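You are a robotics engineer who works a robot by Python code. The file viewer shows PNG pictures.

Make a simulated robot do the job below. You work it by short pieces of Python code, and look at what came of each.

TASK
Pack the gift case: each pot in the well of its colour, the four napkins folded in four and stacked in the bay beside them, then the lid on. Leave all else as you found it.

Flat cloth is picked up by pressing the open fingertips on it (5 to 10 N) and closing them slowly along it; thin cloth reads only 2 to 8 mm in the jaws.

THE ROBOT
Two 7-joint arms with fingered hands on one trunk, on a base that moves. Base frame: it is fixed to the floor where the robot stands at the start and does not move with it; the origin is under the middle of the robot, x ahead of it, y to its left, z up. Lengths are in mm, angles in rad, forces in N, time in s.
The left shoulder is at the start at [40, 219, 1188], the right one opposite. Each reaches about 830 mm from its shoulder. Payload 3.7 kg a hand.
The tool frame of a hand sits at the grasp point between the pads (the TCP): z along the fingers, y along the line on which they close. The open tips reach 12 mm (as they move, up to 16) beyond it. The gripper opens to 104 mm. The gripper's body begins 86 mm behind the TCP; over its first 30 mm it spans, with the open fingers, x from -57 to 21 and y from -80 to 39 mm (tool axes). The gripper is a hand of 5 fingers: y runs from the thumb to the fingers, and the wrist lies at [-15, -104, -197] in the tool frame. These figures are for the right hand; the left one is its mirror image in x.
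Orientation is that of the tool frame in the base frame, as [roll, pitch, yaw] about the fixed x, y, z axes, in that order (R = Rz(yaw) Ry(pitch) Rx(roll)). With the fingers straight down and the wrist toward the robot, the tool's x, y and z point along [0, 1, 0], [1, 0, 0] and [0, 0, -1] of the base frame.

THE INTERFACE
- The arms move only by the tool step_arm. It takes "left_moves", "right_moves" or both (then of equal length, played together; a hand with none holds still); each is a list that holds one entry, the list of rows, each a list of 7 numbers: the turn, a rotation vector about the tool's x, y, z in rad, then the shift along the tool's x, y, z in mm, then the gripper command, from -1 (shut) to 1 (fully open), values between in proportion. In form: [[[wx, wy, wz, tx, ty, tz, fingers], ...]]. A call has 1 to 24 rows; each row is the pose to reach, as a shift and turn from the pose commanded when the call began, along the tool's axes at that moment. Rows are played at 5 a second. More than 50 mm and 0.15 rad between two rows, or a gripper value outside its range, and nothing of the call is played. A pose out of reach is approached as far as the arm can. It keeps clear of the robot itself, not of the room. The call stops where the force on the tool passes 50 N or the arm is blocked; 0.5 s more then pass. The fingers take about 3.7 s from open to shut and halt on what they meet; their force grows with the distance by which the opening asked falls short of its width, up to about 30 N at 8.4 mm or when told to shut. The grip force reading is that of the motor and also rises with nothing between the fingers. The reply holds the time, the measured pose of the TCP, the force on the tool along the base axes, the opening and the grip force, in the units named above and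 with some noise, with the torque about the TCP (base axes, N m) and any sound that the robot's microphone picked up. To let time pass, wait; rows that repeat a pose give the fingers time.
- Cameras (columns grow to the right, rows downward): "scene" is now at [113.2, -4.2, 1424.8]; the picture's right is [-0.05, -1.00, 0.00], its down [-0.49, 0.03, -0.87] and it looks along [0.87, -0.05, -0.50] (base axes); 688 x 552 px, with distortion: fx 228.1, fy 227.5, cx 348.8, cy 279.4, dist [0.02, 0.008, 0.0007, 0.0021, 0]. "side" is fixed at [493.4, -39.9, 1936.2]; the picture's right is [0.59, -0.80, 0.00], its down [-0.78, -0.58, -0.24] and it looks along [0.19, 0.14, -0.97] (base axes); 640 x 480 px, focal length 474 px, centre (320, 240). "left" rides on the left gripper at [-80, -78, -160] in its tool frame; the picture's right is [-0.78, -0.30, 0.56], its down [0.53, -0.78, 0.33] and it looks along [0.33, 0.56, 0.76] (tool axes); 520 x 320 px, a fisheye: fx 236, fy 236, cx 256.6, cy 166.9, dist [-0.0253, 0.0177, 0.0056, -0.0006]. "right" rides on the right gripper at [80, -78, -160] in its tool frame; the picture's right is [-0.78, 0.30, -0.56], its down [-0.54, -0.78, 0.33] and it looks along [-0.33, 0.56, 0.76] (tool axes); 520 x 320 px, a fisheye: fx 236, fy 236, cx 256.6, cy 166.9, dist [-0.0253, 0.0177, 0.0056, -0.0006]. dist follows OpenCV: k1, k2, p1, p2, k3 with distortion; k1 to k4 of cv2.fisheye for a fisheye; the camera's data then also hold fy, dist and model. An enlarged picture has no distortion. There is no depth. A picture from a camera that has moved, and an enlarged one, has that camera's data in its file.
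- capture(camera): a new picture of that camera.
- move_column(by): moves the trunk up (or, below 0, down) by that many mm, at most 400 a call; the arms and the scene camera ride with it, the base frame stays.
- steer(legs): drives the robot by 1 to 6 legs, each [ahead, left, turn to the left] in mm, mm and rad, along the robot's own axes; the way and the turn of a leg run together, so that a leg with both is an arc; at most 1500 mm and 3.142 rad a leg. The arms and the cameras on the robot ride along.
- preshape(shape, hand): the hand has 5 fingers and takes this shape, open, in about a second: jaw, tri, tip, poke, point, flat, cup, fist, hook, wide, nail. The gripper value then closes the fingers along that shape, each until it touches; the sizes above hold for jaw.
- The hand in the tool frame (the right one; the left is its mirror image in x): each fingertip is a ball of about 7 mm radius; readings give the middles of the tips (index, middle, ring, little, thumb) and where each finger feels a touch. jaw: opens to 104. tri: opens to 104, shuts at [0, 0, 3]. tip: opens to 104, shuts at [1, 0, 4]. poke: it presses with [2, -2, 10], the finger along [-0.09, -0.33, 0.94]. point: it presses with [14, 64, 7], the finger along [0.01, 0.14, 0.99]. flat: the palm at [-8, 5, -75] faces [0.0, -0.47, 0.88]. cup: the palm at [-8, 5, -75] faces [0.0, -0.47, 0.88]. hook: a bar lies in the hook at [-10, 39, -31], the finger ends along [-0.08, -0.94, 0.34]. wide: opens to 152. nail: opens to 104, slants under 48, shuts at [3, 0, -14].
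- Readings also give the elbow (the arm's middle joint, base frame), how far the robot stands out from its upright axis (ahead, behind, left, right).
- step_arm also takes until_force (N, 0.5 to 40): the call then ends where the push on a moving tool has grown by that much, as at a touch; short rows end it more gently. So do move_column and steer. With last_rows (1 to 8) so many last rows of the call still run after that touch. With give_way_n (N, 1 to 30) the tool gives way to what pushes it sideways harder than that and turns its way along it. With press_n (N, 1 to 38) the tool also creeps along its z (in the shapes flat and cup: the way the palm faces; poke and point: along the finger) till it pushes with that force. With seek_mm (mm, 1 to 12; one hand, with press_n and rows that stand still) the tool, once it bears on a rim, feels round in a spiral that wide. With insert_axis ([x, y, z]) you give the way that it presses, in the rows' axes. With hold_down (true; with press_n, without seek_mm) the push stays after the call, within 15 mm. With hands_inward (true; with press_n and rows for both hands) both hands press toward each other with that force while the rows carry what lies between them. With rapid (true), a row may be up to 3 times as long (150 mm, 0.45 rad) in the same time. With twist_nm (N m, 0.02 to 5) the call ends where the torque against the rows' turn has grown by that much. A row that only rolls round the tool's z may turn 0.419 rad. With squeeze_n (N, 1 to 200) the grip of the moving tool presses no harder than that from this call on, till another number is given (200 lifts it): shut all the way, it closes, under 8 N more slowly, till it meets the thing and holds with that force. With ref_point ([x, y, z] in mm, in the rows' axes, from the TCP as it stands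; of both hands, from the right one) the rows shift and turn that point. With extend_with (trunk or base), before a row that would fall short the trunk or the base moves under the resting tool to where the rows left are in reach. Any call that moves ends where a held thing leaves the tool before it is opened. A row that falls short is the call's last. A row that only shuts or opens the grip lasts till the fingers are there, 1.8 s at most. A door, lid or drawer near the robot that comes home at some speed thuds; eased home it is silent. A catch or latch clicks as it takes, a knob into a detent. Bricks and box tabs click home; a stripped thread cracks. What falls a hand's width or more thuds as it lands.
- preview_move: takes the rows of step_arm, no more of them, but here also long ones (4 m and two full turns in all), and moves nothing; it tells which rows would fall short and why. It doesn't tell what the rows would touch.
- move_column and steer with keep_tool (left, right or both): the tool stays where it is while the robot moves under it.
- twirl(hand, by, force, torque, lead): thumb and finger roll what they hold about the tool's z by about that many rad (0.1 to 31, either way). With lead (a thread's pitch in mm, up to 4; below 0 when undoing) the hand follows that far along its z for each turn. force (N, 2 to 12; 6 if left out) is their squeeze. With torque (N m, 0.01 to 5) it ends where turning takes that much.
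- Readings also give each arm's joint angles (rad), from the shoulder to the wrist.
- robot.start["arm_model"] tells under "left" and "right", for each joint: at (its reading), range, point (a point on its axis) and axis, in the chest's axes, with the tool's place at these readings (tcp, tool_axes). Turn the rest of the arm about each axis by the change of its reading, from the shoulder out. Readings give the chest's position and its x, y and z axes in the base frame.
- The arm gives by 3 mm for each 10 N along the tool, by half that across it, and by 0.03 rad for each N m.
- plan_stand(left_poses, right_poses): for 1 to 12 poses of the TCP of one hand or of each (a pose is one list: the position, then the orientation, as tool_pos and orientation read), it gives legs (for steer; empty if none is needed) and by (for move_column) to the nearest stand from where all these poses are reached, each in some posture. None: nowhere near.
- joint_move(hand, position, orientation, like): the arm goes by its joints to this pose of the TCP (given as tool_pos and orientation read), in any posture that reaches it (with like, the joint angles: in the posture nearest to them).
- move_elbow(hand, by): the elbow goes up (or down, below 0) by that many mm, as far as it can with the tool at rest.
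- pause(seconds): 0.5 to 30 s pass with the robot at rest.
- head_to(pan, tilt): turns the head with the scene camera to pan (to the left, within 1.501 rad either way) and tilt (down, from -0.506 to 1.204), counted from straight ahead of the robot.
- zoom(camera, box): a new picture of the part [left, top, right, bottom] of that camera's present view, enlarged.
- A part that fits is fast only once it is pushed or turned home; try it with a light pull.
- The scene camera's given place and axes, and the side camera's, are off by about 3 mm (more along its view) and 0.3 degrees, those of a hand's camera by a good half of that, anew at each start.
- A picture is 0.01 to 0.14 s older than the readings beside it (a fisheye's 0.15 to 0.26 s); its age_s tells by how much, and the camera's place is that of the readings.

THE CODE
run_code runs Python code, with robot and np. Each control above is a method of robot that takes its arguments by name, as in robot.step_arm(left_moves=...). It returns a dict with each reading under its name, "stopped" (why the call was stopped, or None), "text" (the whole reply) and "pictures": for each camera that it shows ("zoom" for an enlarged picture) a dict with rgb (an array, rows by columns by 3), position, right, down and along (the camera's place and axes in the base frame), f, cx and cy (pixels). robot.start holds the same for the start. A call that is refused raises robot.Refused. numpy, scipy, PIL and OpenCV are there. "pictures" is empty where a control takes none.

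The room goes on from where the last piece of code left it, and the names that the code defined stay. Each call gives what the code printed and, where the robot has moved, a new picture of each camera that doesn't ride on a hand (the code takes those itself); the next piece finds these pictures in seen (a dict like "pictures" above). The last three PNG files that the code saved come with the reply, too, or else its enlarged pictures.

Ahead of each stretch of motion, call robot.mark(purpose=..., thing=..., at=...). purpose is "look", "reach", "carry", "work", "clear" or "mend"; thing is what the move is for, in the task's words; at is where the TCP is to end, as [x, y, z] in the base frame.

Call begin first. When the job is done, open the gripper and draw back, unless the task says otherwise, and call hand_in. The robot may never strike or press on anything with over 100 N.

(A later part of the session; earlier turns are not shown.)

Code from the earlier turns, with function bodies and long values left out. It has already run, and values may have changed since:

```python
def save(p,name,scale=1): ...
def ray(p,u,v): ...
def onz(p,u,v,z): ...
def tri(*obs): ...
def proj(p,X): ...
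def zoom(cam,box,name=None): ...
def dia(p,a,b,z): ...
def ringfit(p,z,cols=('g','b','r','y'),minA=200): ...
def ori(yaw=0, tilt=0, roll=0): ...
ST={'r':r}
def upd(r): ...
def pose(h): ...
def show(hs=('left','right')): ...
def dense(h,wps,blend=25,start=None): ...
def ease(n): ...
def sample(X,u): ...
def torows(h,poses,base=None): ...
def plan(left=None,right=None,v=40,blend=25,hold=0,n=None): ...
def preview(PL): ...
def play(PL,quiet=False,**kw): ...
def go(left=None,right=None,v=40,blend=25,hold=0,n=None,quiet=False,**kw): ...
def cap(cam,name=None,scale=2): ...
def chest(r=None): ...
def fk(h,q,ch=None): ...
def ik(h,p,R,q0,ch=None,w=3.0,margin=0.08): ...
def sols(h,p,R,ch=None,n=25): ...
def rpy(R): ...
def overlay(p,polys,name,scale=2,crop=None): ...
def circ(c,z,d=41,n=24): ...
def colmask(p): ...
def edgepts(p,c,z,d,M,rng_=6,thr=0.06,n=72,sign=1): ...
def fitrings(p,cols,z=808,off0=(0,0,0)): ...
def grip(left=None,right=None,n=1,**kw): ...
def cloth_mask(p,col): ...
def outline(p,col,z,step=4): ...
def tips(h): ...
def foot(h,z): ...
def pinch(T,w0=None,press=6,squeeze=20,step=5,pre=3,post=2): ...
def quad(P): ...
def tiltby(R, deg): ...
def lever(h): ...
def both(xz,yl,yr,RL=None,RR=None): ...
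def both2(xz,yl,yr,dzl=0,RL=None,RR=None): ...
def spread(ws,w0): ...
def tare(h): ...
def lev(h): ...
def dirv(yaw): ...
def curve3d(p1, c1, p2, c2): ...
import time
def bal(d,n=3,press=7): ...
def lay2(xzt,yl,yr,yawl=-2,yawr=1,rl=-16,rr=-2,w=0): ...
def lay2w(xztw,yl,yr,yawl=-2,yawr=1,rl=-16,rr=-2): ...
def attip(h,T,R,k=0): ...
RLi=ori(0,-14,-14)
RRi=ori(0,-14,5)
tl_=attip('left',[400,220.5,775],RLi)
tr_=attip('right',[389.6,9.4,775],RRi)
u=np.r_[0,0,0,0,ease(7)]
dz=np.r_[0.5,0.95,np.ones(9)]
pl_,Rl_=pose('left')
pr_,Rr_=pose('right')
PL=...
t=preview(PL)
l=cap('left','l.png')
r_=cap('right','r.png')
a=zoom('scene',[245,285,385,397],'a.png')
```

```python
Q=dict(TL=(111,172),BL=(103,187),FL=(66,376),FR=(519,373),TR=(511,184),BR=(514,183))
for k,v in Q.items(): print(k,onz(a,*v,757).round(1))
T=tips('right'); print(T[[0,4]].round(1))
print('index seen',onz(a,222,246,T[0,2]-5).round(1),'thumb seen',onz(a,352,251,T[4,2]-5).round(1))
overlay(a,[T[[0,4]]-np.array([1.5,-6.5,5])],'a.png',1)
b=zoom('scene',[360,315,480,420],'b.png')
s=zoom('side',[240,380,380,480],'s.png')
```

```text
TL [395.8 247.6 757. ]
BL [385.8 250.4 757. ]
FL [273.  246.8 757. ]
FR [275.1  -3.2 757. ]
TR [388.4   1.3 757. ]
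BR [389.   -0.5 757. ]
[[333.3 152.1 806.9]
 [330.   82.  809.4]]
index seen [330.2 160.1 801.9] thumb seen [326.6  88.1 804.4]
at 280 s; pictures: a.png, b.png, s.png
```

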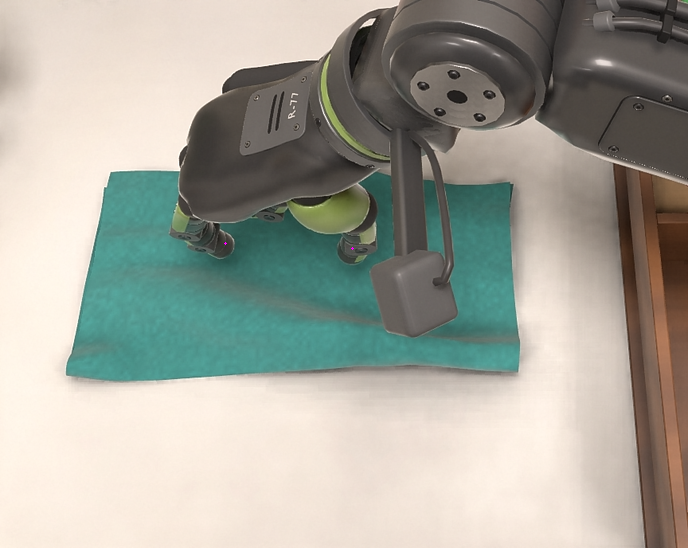

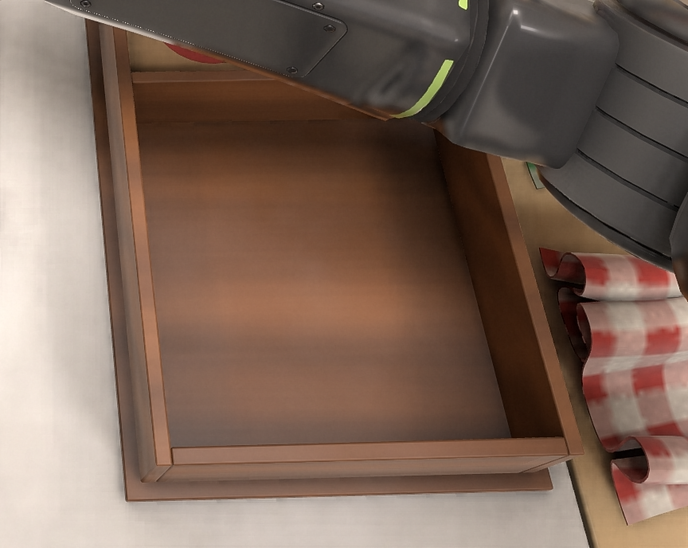

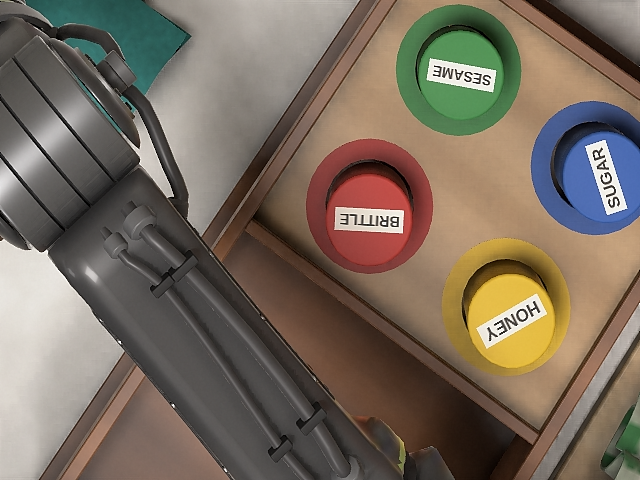

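```python
for k,v in dict(nl_in=(171,448),nr_in=(565,437),nl_out=(158,466),nr_out=(583,454),r_in=(487,158),r_out=(500,158),l_in=(127,40)).items(): print(k,onz(b,*v,811).round(1))
print('divider',onz(b,132,82,808).round(1),onz(b,131,72,808).round(1))
print('side divider',onz(s,245,231,808).round(1),onz(s,533,445,808).round(1),onz(s,252,222,808).round(1))
for z in (758,762,766):
    print(z,'floor',[onz(b,*v,z).round(1).tolist() for v in [(140,125),(436,125),(511,437)]])
print('plate',[onz(b,*v,760).round(1).tolist() for v in [(126,498),(552,486)]])
print(tri((b,132,82),(s,245,231)))
```

```text
nl_in [173.3 -82.9 811. ]
nr_in [ 177.9 -254.   811. ]
nl_out [166.4 -76.7 811. ]
nr_out [ 171.3 -259.9  811. ]
r_in [ 301.3 -250.7  811. ]
r_out [ 301.3 -257.2  811. ]
l_in [363.9 -77.7 811. ]
divider [341.9 -79.  808. ] [347.4 -78.9 808. ]
side divider [337.1 -81.9 808. ] [ 342.3 -251.1  808. ] [342.4 -82.2 808. ]
758 floor [[338.2, -88.5, 758.0], [338.6, -250.6, 758.0], [185.5, -252.0, 758.0]]
762 floor [[336.6, -88.0, 762.0], [337.0, -249.0, 762.0], [184.9, -250.4, 762.0]]
766 floor [[335.1, -87.4, 766.0], [335.5, -247.4, 766.0], [184.3, -248.8, 766.0]]
plate [[159.7, -67.8, 760.0], [164.9, -264.9, 760.0]]
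(array([338.45, -79.81, 815.35]), array([1.86, 1.86]))
at 280 s; pictures: none, as the robot has not moved
```

```python
robot.mark(purpose='reach',thing='teal napkin',at=[335,116.5,772])
R2=tiltby(ori(89.5,0,0),0.45)
go(right=[([335,116.5,790],R2,56),([335,116.5,774],R2,56)],v=12,blend=6)
tare('right')
p,R=pose('right')
play({'right':[(p-[0,0,2],R,56)]+[(p-[0,0,4],R,56)]*3},press_n=7); print(lev('right'),np.array(ST['r']['right_fingertips'])[[0,4]].tolist())
time.sleep(.3); r_=cap('right','r.png')
a=zoom('scene',[245,285,385,397],'a.png')
```

```text
t 281.0 stopped None {}
  right [336.  116.2 773.6] yaw 89.1 z-axis [-0.002, 0.008, -1.0] F [1.1, -0.2, 0.0] w 55.1 gf 0.1 elb [248.7, -267.1, 954.1] {}
  >> ["right joints allow a turn about the tool's z of: [1.571, -1.745]"]
t 282.3 stopped None {}
  right [335.  118.  771.4] yaw 89.1 z-axis [0.002, 0.002, -1.0] F [1.0, -0.6, 9.4] w 58.3 gf 2.1 elb [249.2, -265.3, 953.9] {}
  >> ["right joints allow a turn about the tool's z of: [1.571, -1.745]"]
(10.0, -38.5) [[-0.6, 34.3, 4.6], [-0.3, -36.8, 2.6]]
at 282 s; pictures: scene, side, r.png, a.png
```

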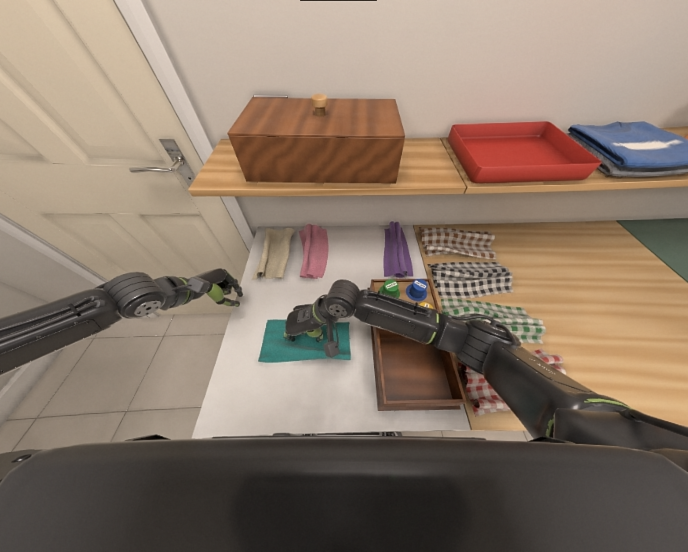

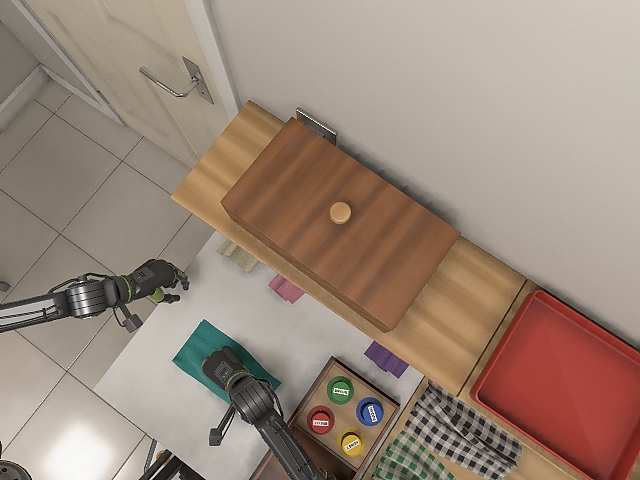

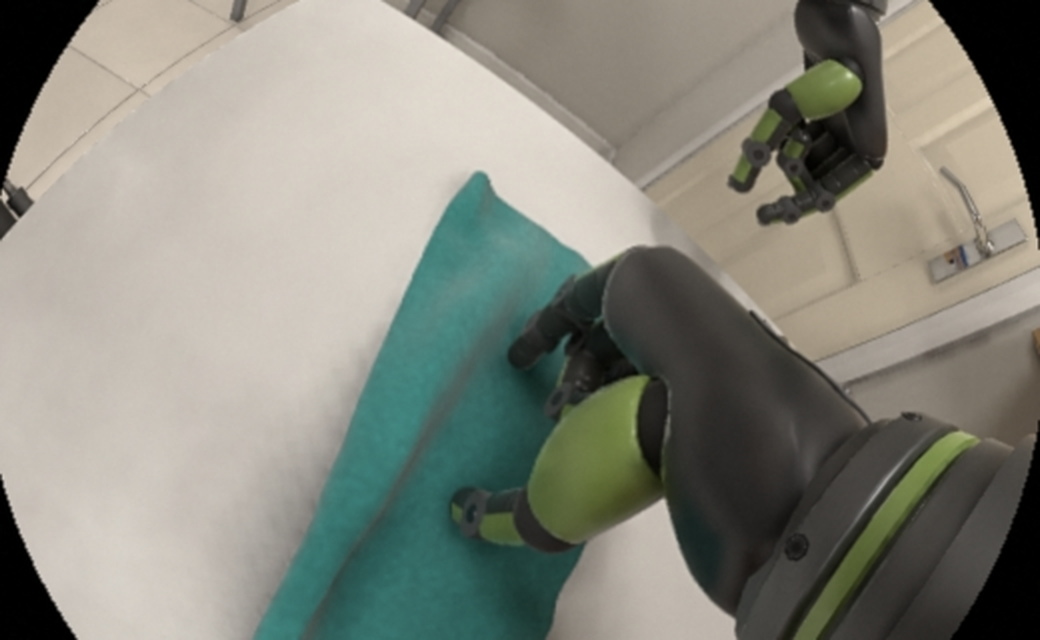

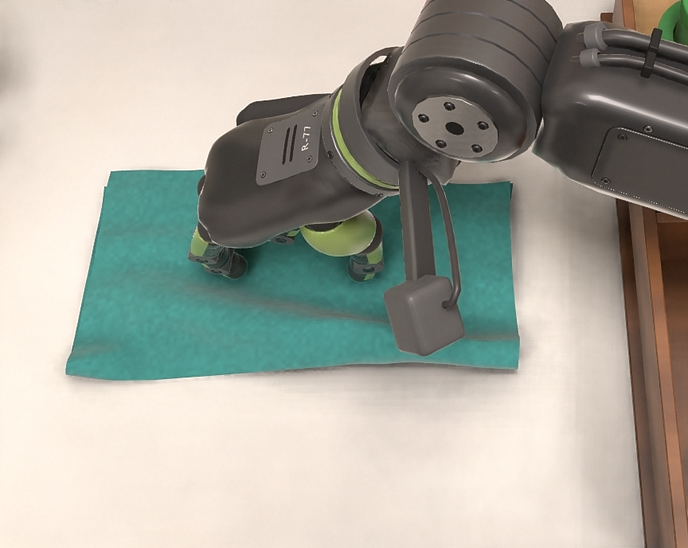

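```python
bal({'right':-0.9},n=3); print(np.array(ST['r']['right_fingertips'])[[0,4]].tolist())
```

```text
t 283.4 stopped None {}
  right [335.9 117.2 770.3] yaw 89.2 z-axis [-0.0, -0.011, -1.0] F [0.7, -1.3, 6.2] w 39.1 gf 1.0 elb [250.0, -262.9, 953.9] {}
  >> ["right joints allow a turn about the tool's z of: [1.571, -1.745]"]
{'right': (5.6, -20.9)}
[[-0.1, 23.6, 3.9], [0.2, -29.3, 1.6]]
at 283 s; pictures: scene, side
```

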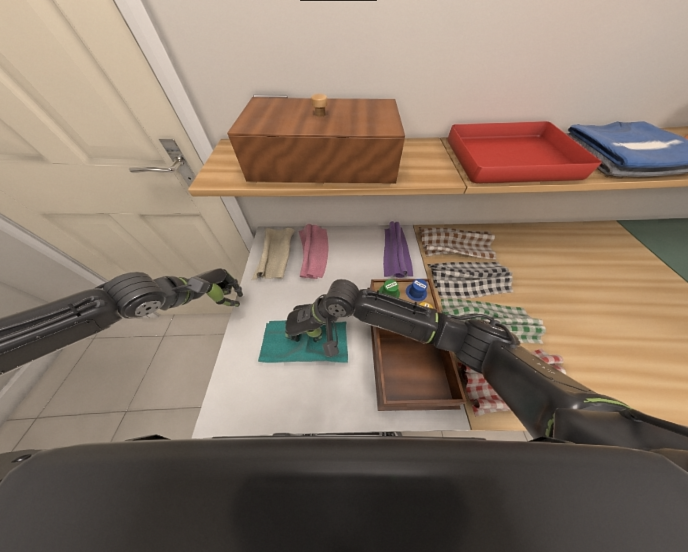

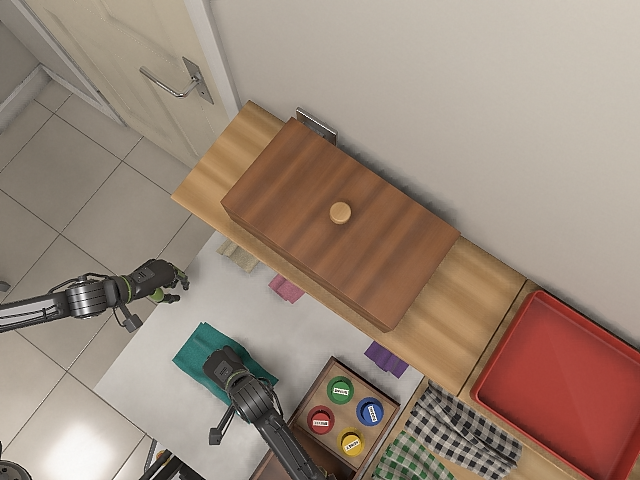

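```python
time.sleep(.3); r_=cap('right','r.png'); l=cap('left','l.png')
a=zoom('scene',[245,285,385,397],'a.png')
```

```text
at 283 s; pictures: r.png, l.png, a.png
```

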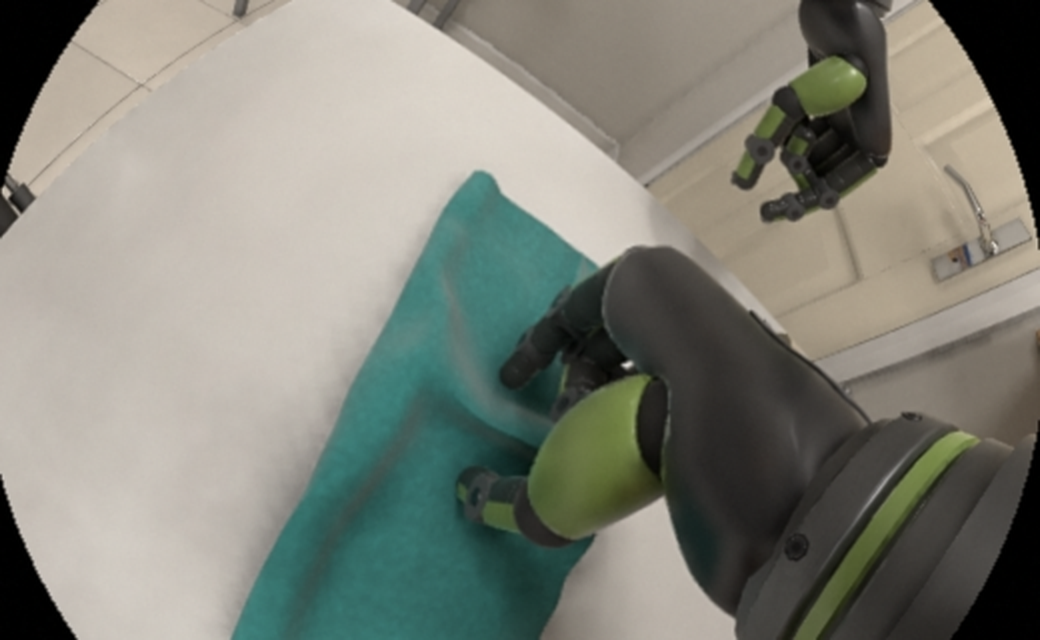

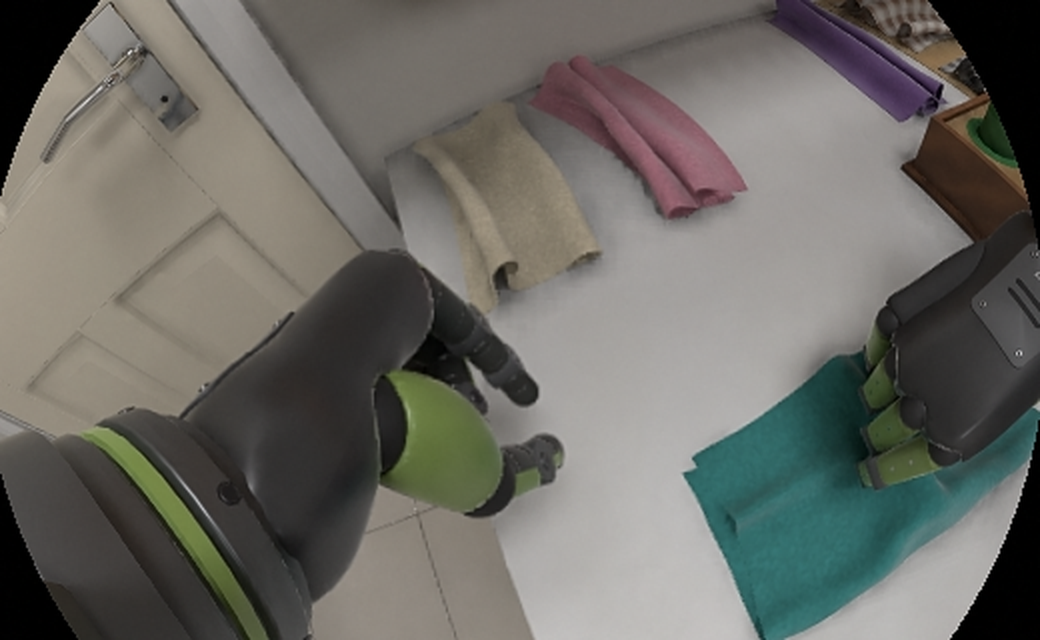

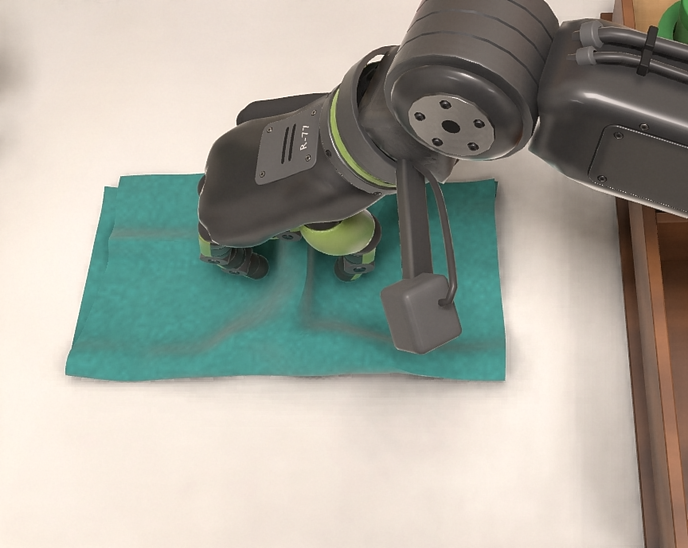

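```python
robot.mark(purpose='work',thing='teal napkin',at=[336,117,770])
p,R=pose('right'); Rn=tiltby(R,-0.5)
play({'right':[(p-[0,0,1],Rn,0)]*9},press_n=8,squeeze_n=200); print(lev('right'),np.array(ST['r']['right_fingertips'])[[0,4]].tolist())
time.sleep(.3); r_=cap('right','r.png'); l=cap('left','l.png')
a=zoom('scene',[245,285,385,397],'a.png')
```

```text
t 285.7 stopped None {}
  right [335.2 118.6 769. ] yaw 89.1 z-axis [-0.0, -0.014, -1.0] F [0.3, 1.0, 8.6] w 5.5 gf 30.1 elb [250.1, -262.0, 954.1] {}
  >> ["right joints allow a turn about the tool's z of: [1.571, -1.745]"]
(7.7, -10.0) [[1.8, 5.0, 1.9], [1.1, -9.2, 0.6]]
at 287 s; pictures: scene, side, r.png, l.png, a.png
```

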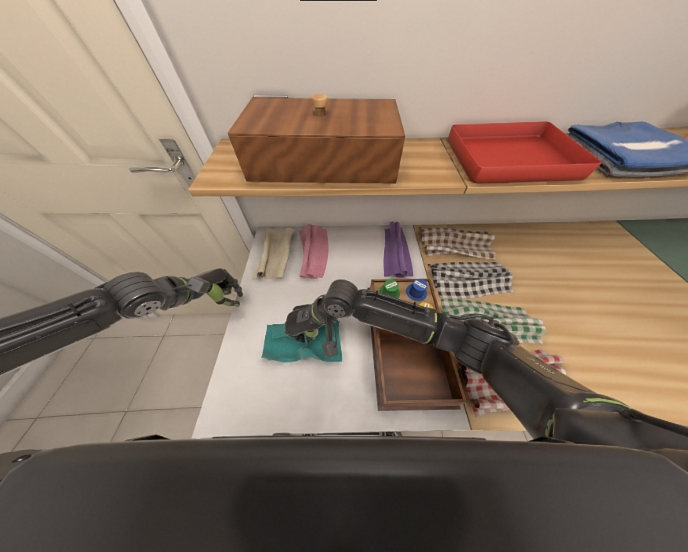

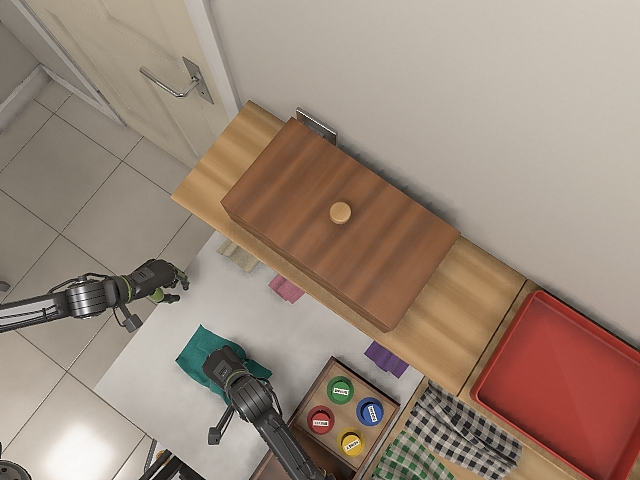

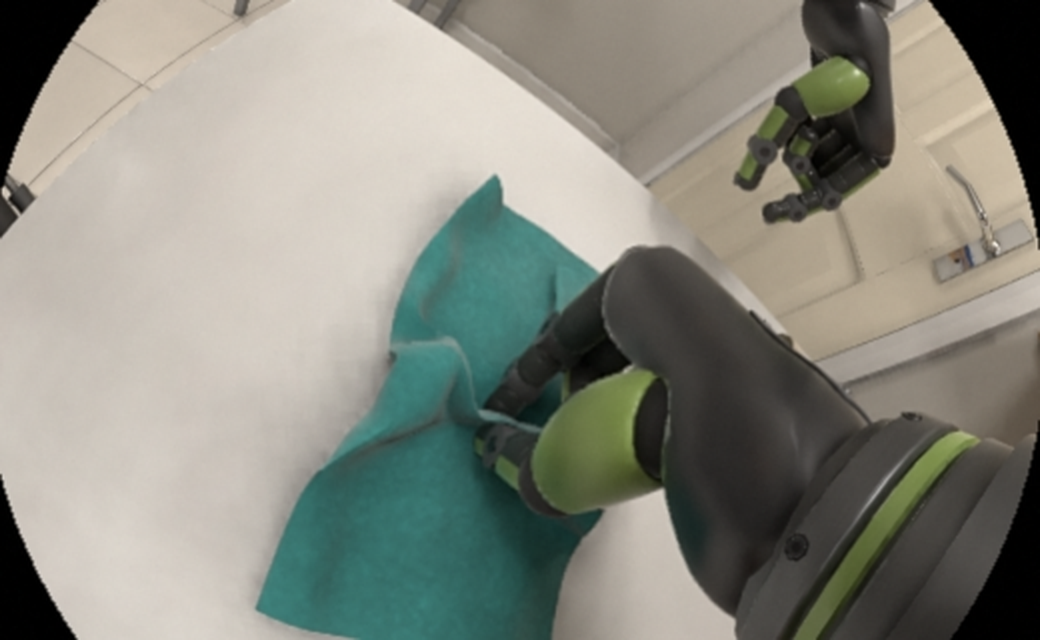

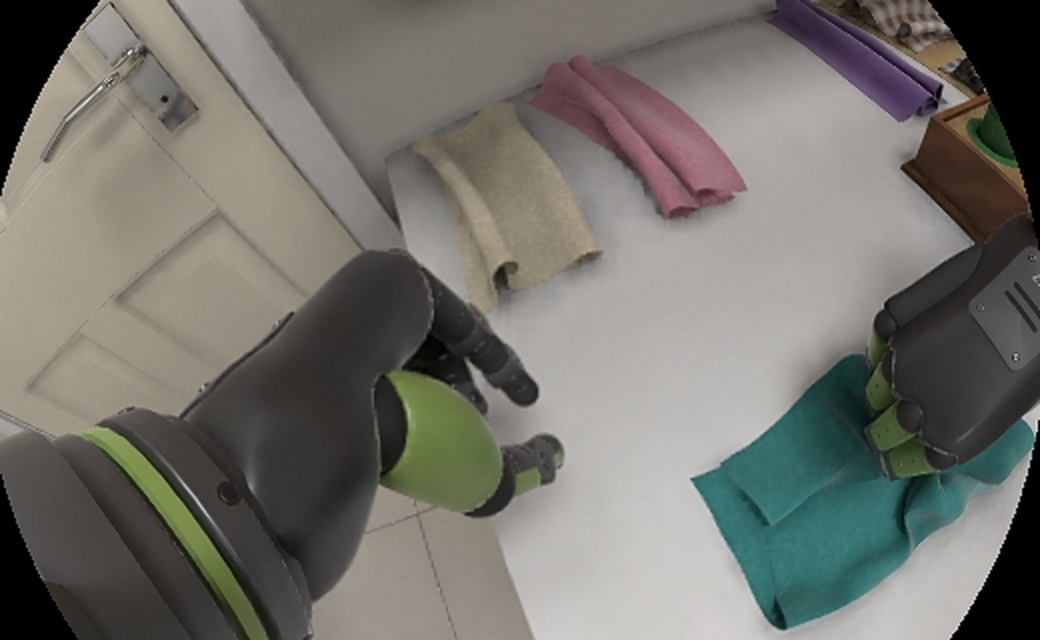

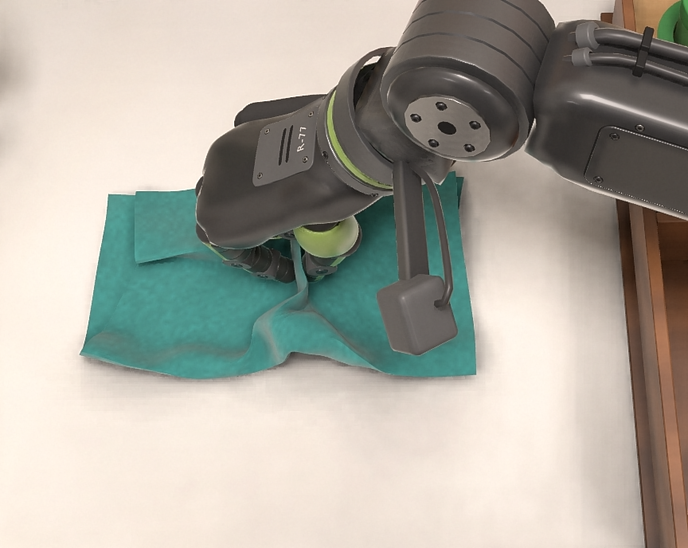

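```python
robot.mark(purpose='carry',thing='teal napkin',at=[300,60,945])
p,R=pose('right')
PL=plan(right=[(p+[0,0,60],R,0),([332,112,895],ori(90,0,0),0),([300,60,950],ori(91,0,0),0)],v=22,blend=25)
t=preview(PL); print(t.split('\n')[0],len(PL['right']))
if 'every row' in t: play(PL)
print(np.array(ST['r']['right_fingertips'])[[0,4]].tolist())
time.sleep(.5); r_=cap('right','r.png'); l=cap('left','l.png')
a=zoom('scene',[255,275,395,387],'a.png')
```

```text
every row is in reach 12
t 289.7 stopped None {}
  right [300.5  58.3 945.8] yaw 91.1 z-axis [0.002, -0.006, -1.0] F [1.0, 0.4, -0.1] w 4.3 gf 30.4 elb [288.0, -307.2, 1011.0] {}
  >> ["right joints allow a turn about the tool's z of: [1.222, -3.316]"]
[[1.9, 5.1, 2.9], [-0.1, -8.4, 1.3]]
at 291 s; pictures: scene, side, r.png, l.png, a.png
```

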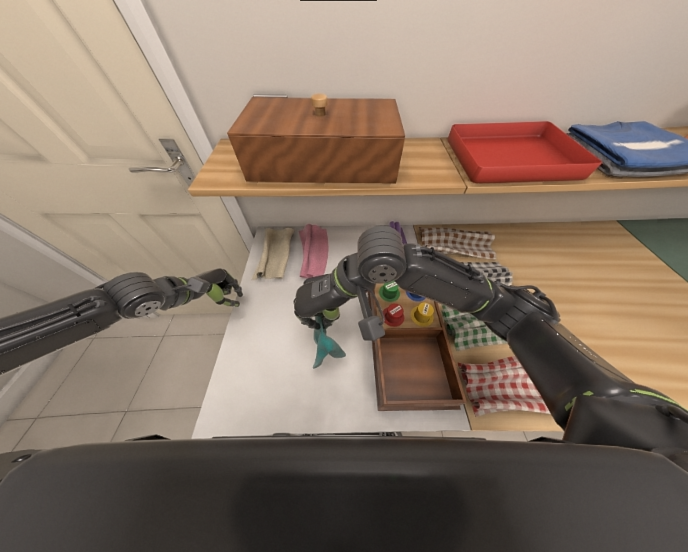

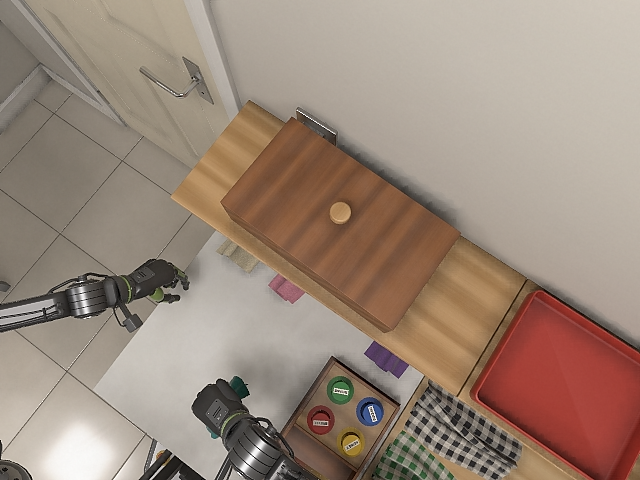

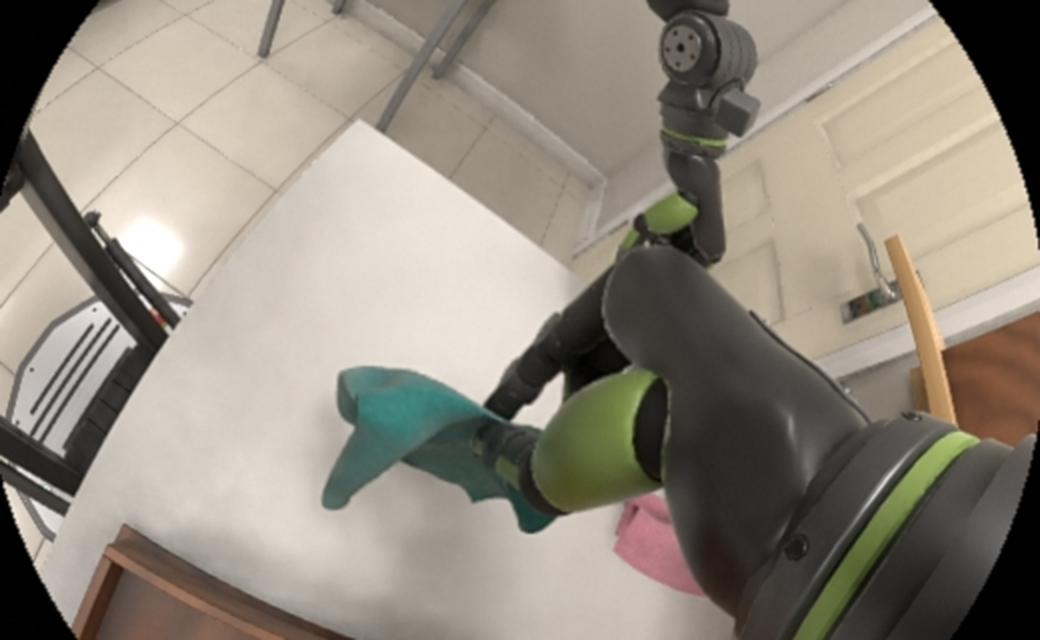

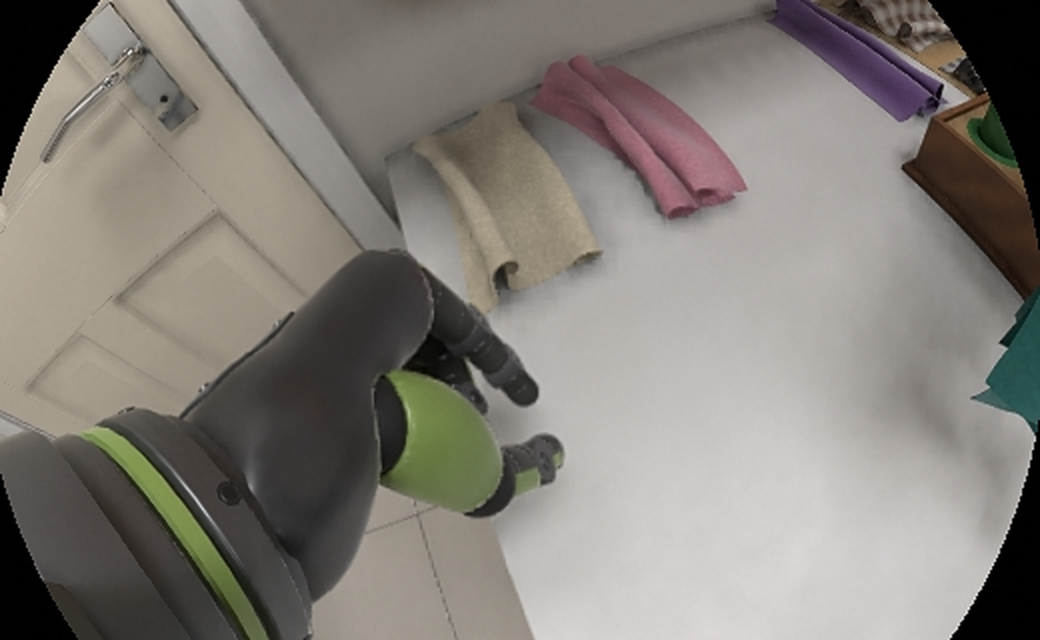

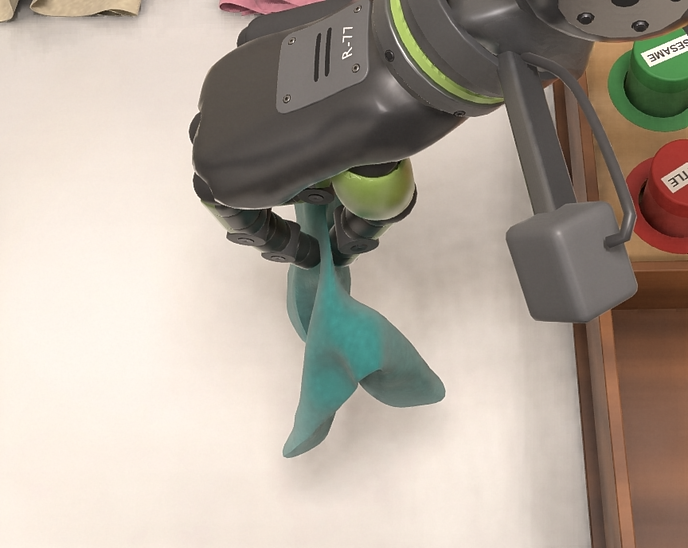

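```python
rz=zoom('right',[150,165,290,305],'r.png')
s=zoom('side',[180,360,280,450],'s.png')
lz=zoom('left',[440,120,520,240],'l.png')
print(tri((a,287,455),(r_,345/2,418/2)))
print(tri((a,443,397),(r_,330/2,505/2)))
```

```text
(array([282.29, 110.16, 652.19]), array([2.17, 2.17]))
(array([282.04,  11.63, 779.27]), array([0.48, 0.48]))
at 294 s; pictures: r.png, s.png, l.png
```

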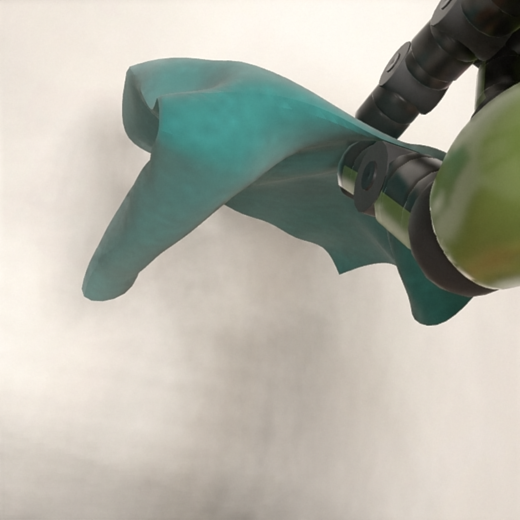

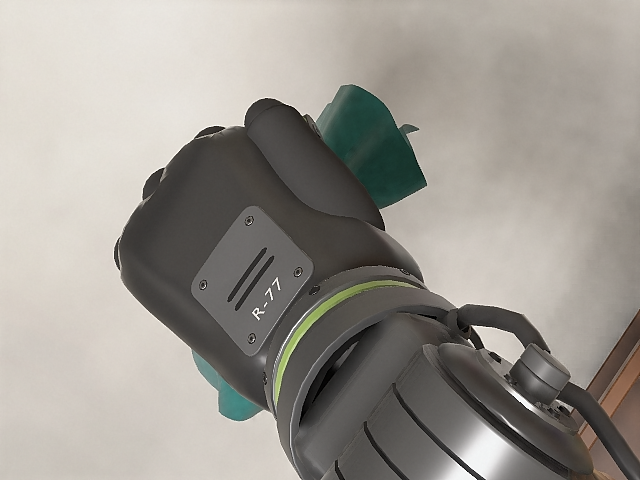

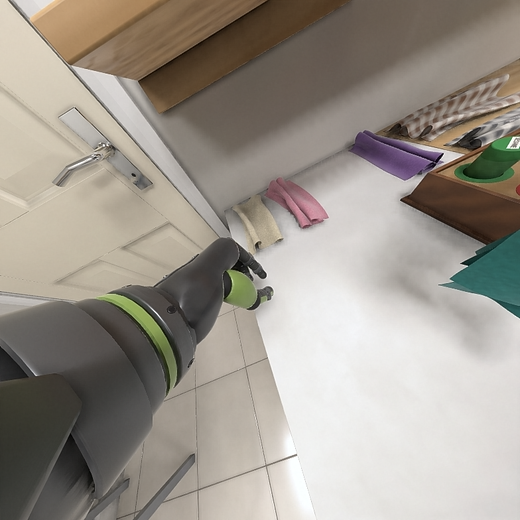

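```python
p,R=pose('left')
def intool(pic,u,v,x0=0):
    o,d=ray(pic,u,v); o=R.T@(o-p); d=R.T@d; t=(x0-o[0])/d[0]; return (o+t*d).round(0)
for nm,(u,v) in dict(tip=(548,450),ip=(548,464),ipu=(535,490),mcp=(487,492),mcpu=(478,518),ballu=(425,507),ball2=(385,478),itip=(524,393),dip=(505,372),pip=(487,345),pipo=(500,335),mcpi=(440,285),top=(400,250)).items():
    print(nm,intool(l,u/2,v/2),intool(l,u/2,v/2,-5))
print(ST['r']['left_fingertips'])
for z in (825,840): print(onz(a,443,397,z).round(),onz(a,287,455,z).round())
```

```text
tip [  0. -12.  13.] [ -5. -16.   3.]
ip [  0. -19.   9.] [ -5. -23.  -2.]
ipu [  0. -32.  -9.] [ -5. -35. -19.]
mcp [  0. -35. -40.] [ -5. -37. -48.]
mcpu [  0. -44. -49.] [ -5. -46. -56.]
ballu [  0. -42. -70.] [ -5. -44. -76.]
ball2 [  0. -35. -82.] [ -5. -38. -87.]
itip [ 0. 17. 11.] [-5. 11. -0.]
dip [ 0. 24. -0.] [ -5.  18. -10.]
pip [ 0. 36. -8.] [ -5.  29. -18.]
pipo [ 0. 48.  7.] [-5. 41. -3.]
mcpi [  0.  59. -32.] [ -5.  51. -40.]
top [  0.  67. -55.] [ -5.  58. -61.]
[[0.7, 15.1, 4.4], [8.5, -3.4, -47.0], [24.8, -7.1, -55.9], [36.9, -8.8, -62.0], [0.0, -15.1, 2.8]]
[268.  11. 825.] [240.  86. 825.]
[263.  10. 840.] [236.  84. 840.]
at 294 s; pictures: none, as the robot has not moved
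```

```python
robot.mark(purpose='carry',thing='teal napkin',at=[260,-215,790])
Y=91.4
PL=plan(right=[([264,5,905],ori(Y,-3,0),0),([260,-60,868],ori(Y,-8,0),0),([260,-112,857],ori(Y,-12,0),0),([260,-165,834],ori(Y,-17,0),0)],v=20,blend=25)
t=preview(PL); print(t.split('\n')[0],len(PL['right']))
PLb=plan(right=[([264,5,905],ori(Y,-3,0),0),([260,-60,868],ori(Y,-8,0),0),([260,-112,857],ori(Y,-12,0),0),([260,-165,834],ori(Y,-17,0),0),([260,-200,802],ori(Y,-21,0),0),([260,-217,786],ori(Y,-22,0),0)],v=20,blend=25)
tb=preview(PLb); print(tb)
if 'every row' in t and 'every row' in tb: play(PL)
time.sleep(.4); r_=cap('right','r.png')
b=zoom('scene',[340,305,470,415],'b.png')
```

```text
every row is in reach 15
every row is in reach
right fingertips at the last pose, as now bent (base frame): [[258.0, -213.0, 781.0], [268.0, -198.0, 841.0], [286.0, -197.0, 848.0], [297.0, -195.0, 853.0], [260.0, -226.0, 787.0]]
t 297.3 stopped None {}
  right [ 260.8 -165.3  833.8] yaw 91.6 z-axis [0.005, -0.29, -0.957] F [1.0, -0.2, -0.1] w 4.1 gf 30.1 elb [160.1, -476.9, 1048.1] {}
  >> ["right joints allow a turn about the tool's z of: [0.524, -3.84]"]
at 298 s; pictures: scene, side, r.png, b.png
```

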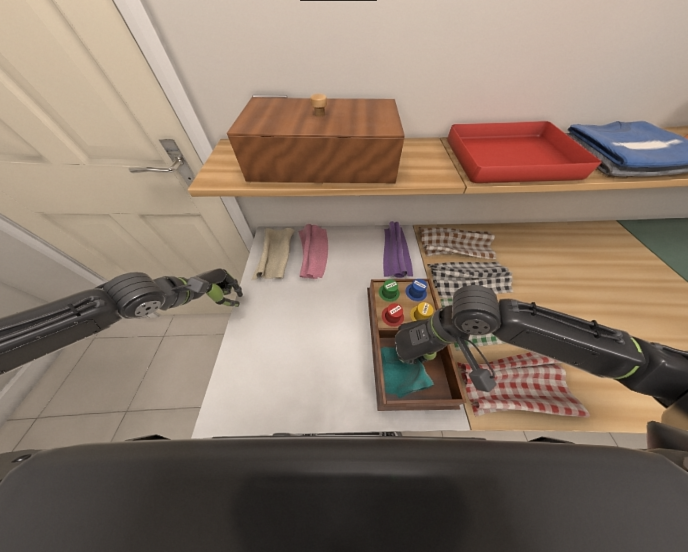

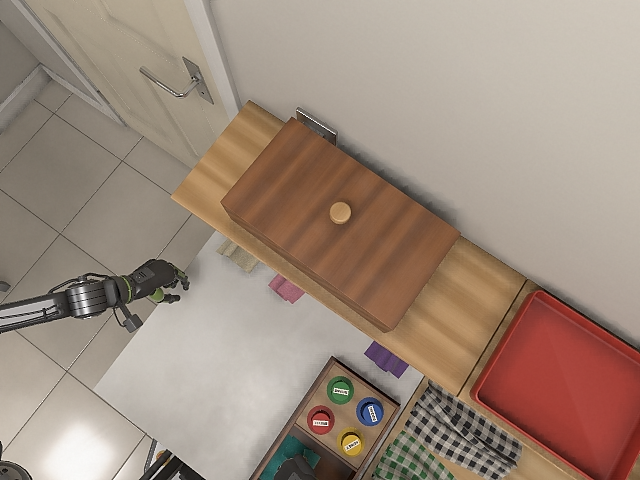

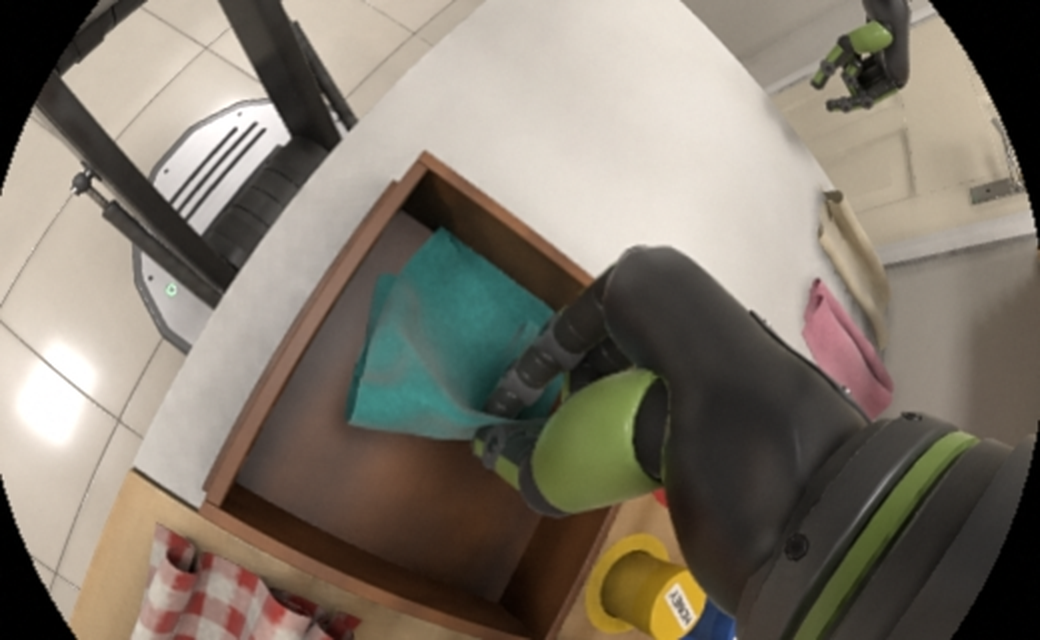

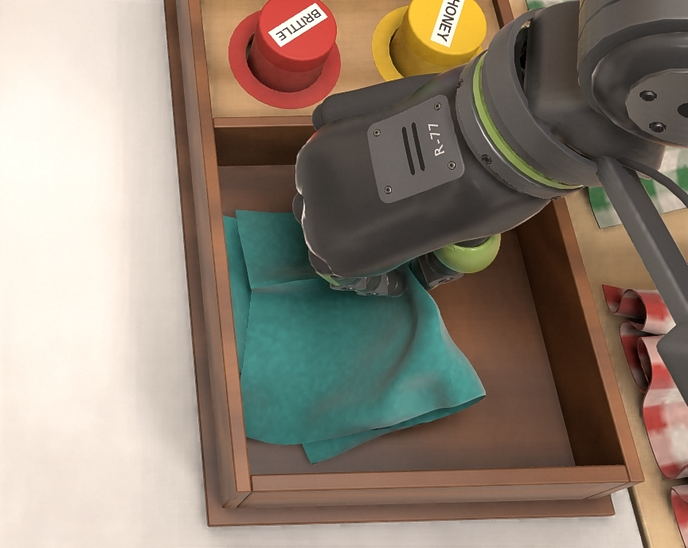

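```python
PL=plan(right=[([261,-195,806],ori(Y,-20,0),0),([262,-213,788],ori(Y,-22,0),0)],v=12,blend=10)
t=preview(PL); print(t.split('\n')[0],len(PL['right']))
if 'every row' in t: play(PL,until_force=5)
time.sleep(.4); r_=cap('right','r.png')
b=zoom('scene',[350,315,470,415],'b.png')
```

```text
every row is in reach 7
t 303.6 stopped None {}
  right [ 261.3 -213.   787.8] yaw 91.5 z-axis [0.01, -0.371, -0.928] F [0.1, 0.0, 0.2] w 0.0 gf 29.8 elb [135.9, -491.1, 1055.1] {}
  >> ["right joints allow a turn about the tool's z of: [2.967, -3.665]"]
at 304 s; pictures: scene, side, r.png, b.png
```

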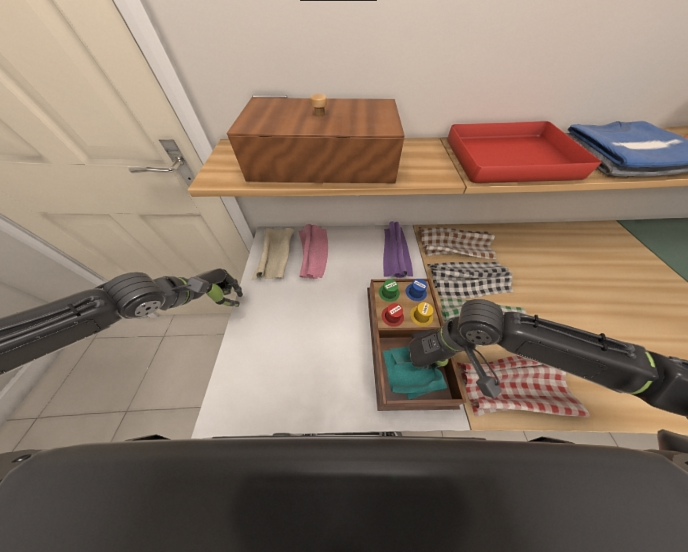

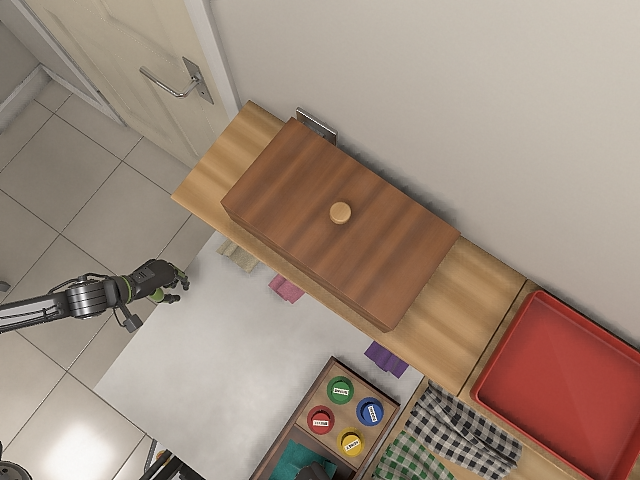

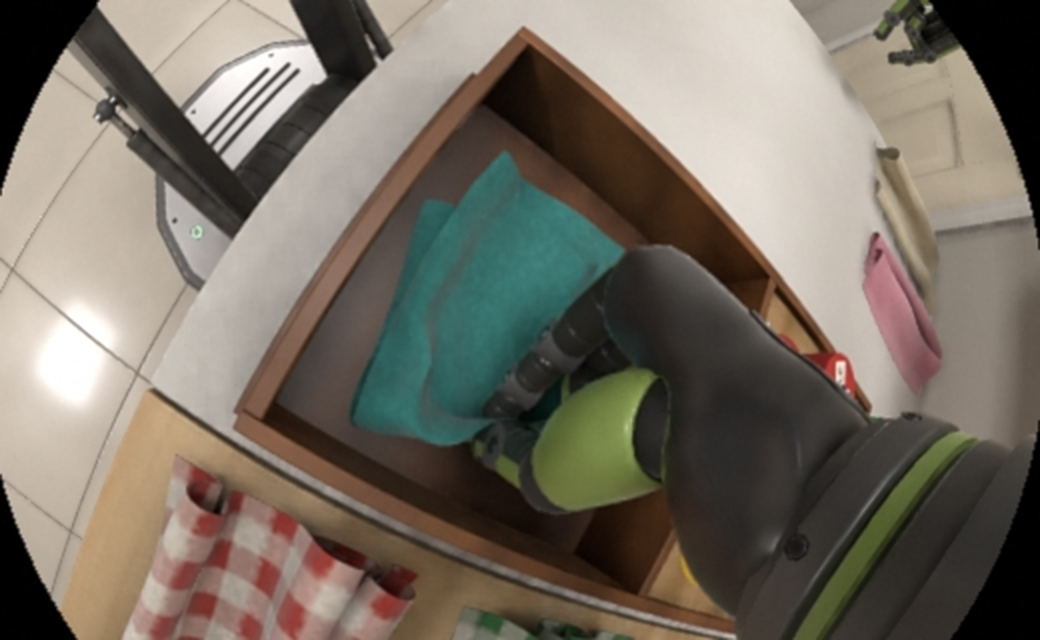

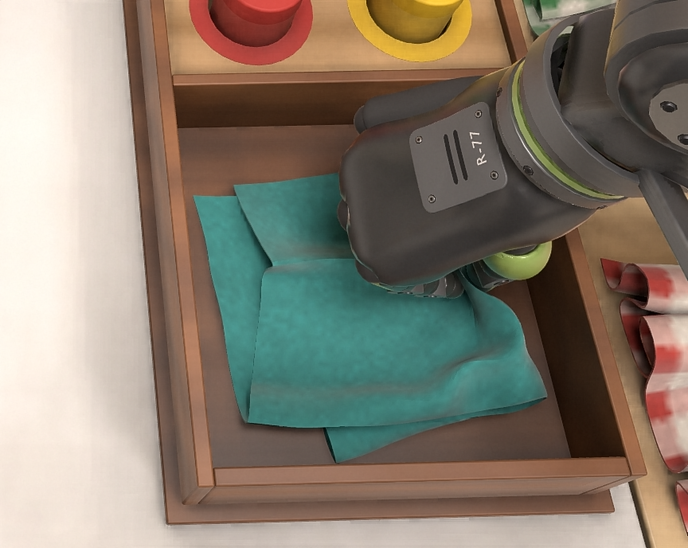

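```python
for k,v in dict(top_out=(235,186),top_in=(194,196),top_tube=(249,423),bot_tube=(335,462),foldc=(548,398),kink=(266,268)).items(): print(k,onz(b,*v,765).round(1))
print(np.array(ST['r']['right_fingertips'])[[0,4]].tolist())
s=zoom('side',[250,410,345,480],'s.png')
rz=zoom('right',[160,70,330,240],'r.png')
```

```text
top_out [ 306.3 -112.1  765. ]
top_in [301.2 -91.1 765. ]
top_tube [ 198.  -107.3  765. ]
bot_tube [ 182.3 -143.8  765. ]
foldc [ 208.6 -245.1  765. ]
kink [ 266.2 -123.   765. ]
[[1.9, 3.5, 3.3], [-0.3, -10.9, 2.9]]
at 304 s; pictures: s.png, r.png
```

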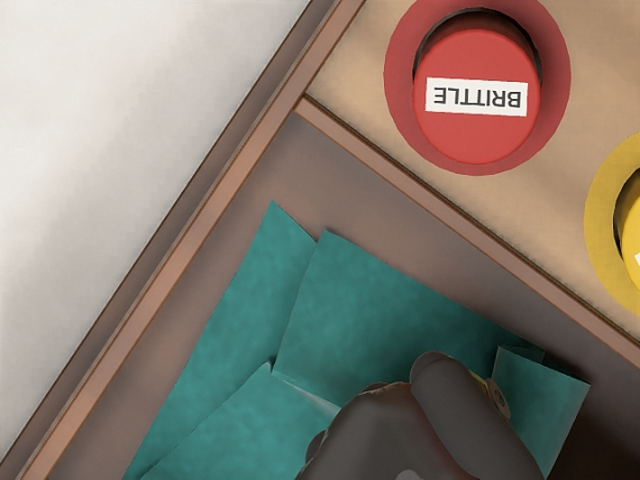

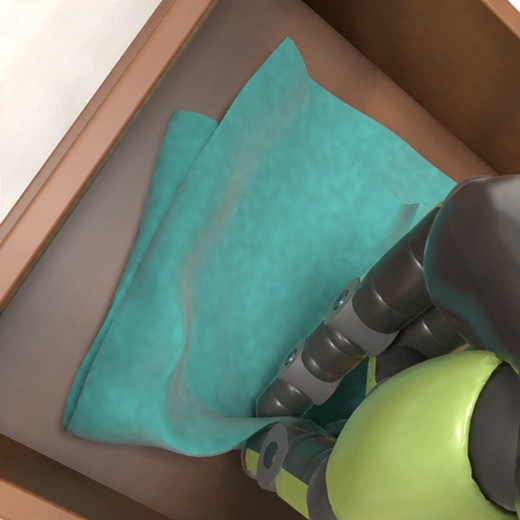

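```python
r_=cap('right')
def bayouter(z,off=(3,-7)):
    P=np.array([[173.3,-82.9],[177.9,-254],[342,-250.5],[338,-79.5]])+off
    return np.array([np.r_[P[i]+(P[(i+1)%4]-P[i])*t,z] for i in range(4) for t in np.linspace(0,1,25)])
overlay(r_,[bayouter(818),bayouter(767)],'r.png')
print('rim inner near-right',[onz(r_,262/2,418/2,z).round(1) for z in (816,822)])
print('floor near-right',onz(r_,277/2,402/2,767).round(1),'floor near-left',onz(r_,481/2,101/2,767).round(1))
```

```text
rim inner near-right [array([ 179.1, -256.9,  816. ]), array([ 179.2, -255.7,  822. ])]
floor near-right [ 180.3 -257.2  767. ] floor near-left [174.9 -88.6 767. ]
at 304 s; pictures: r.png
```

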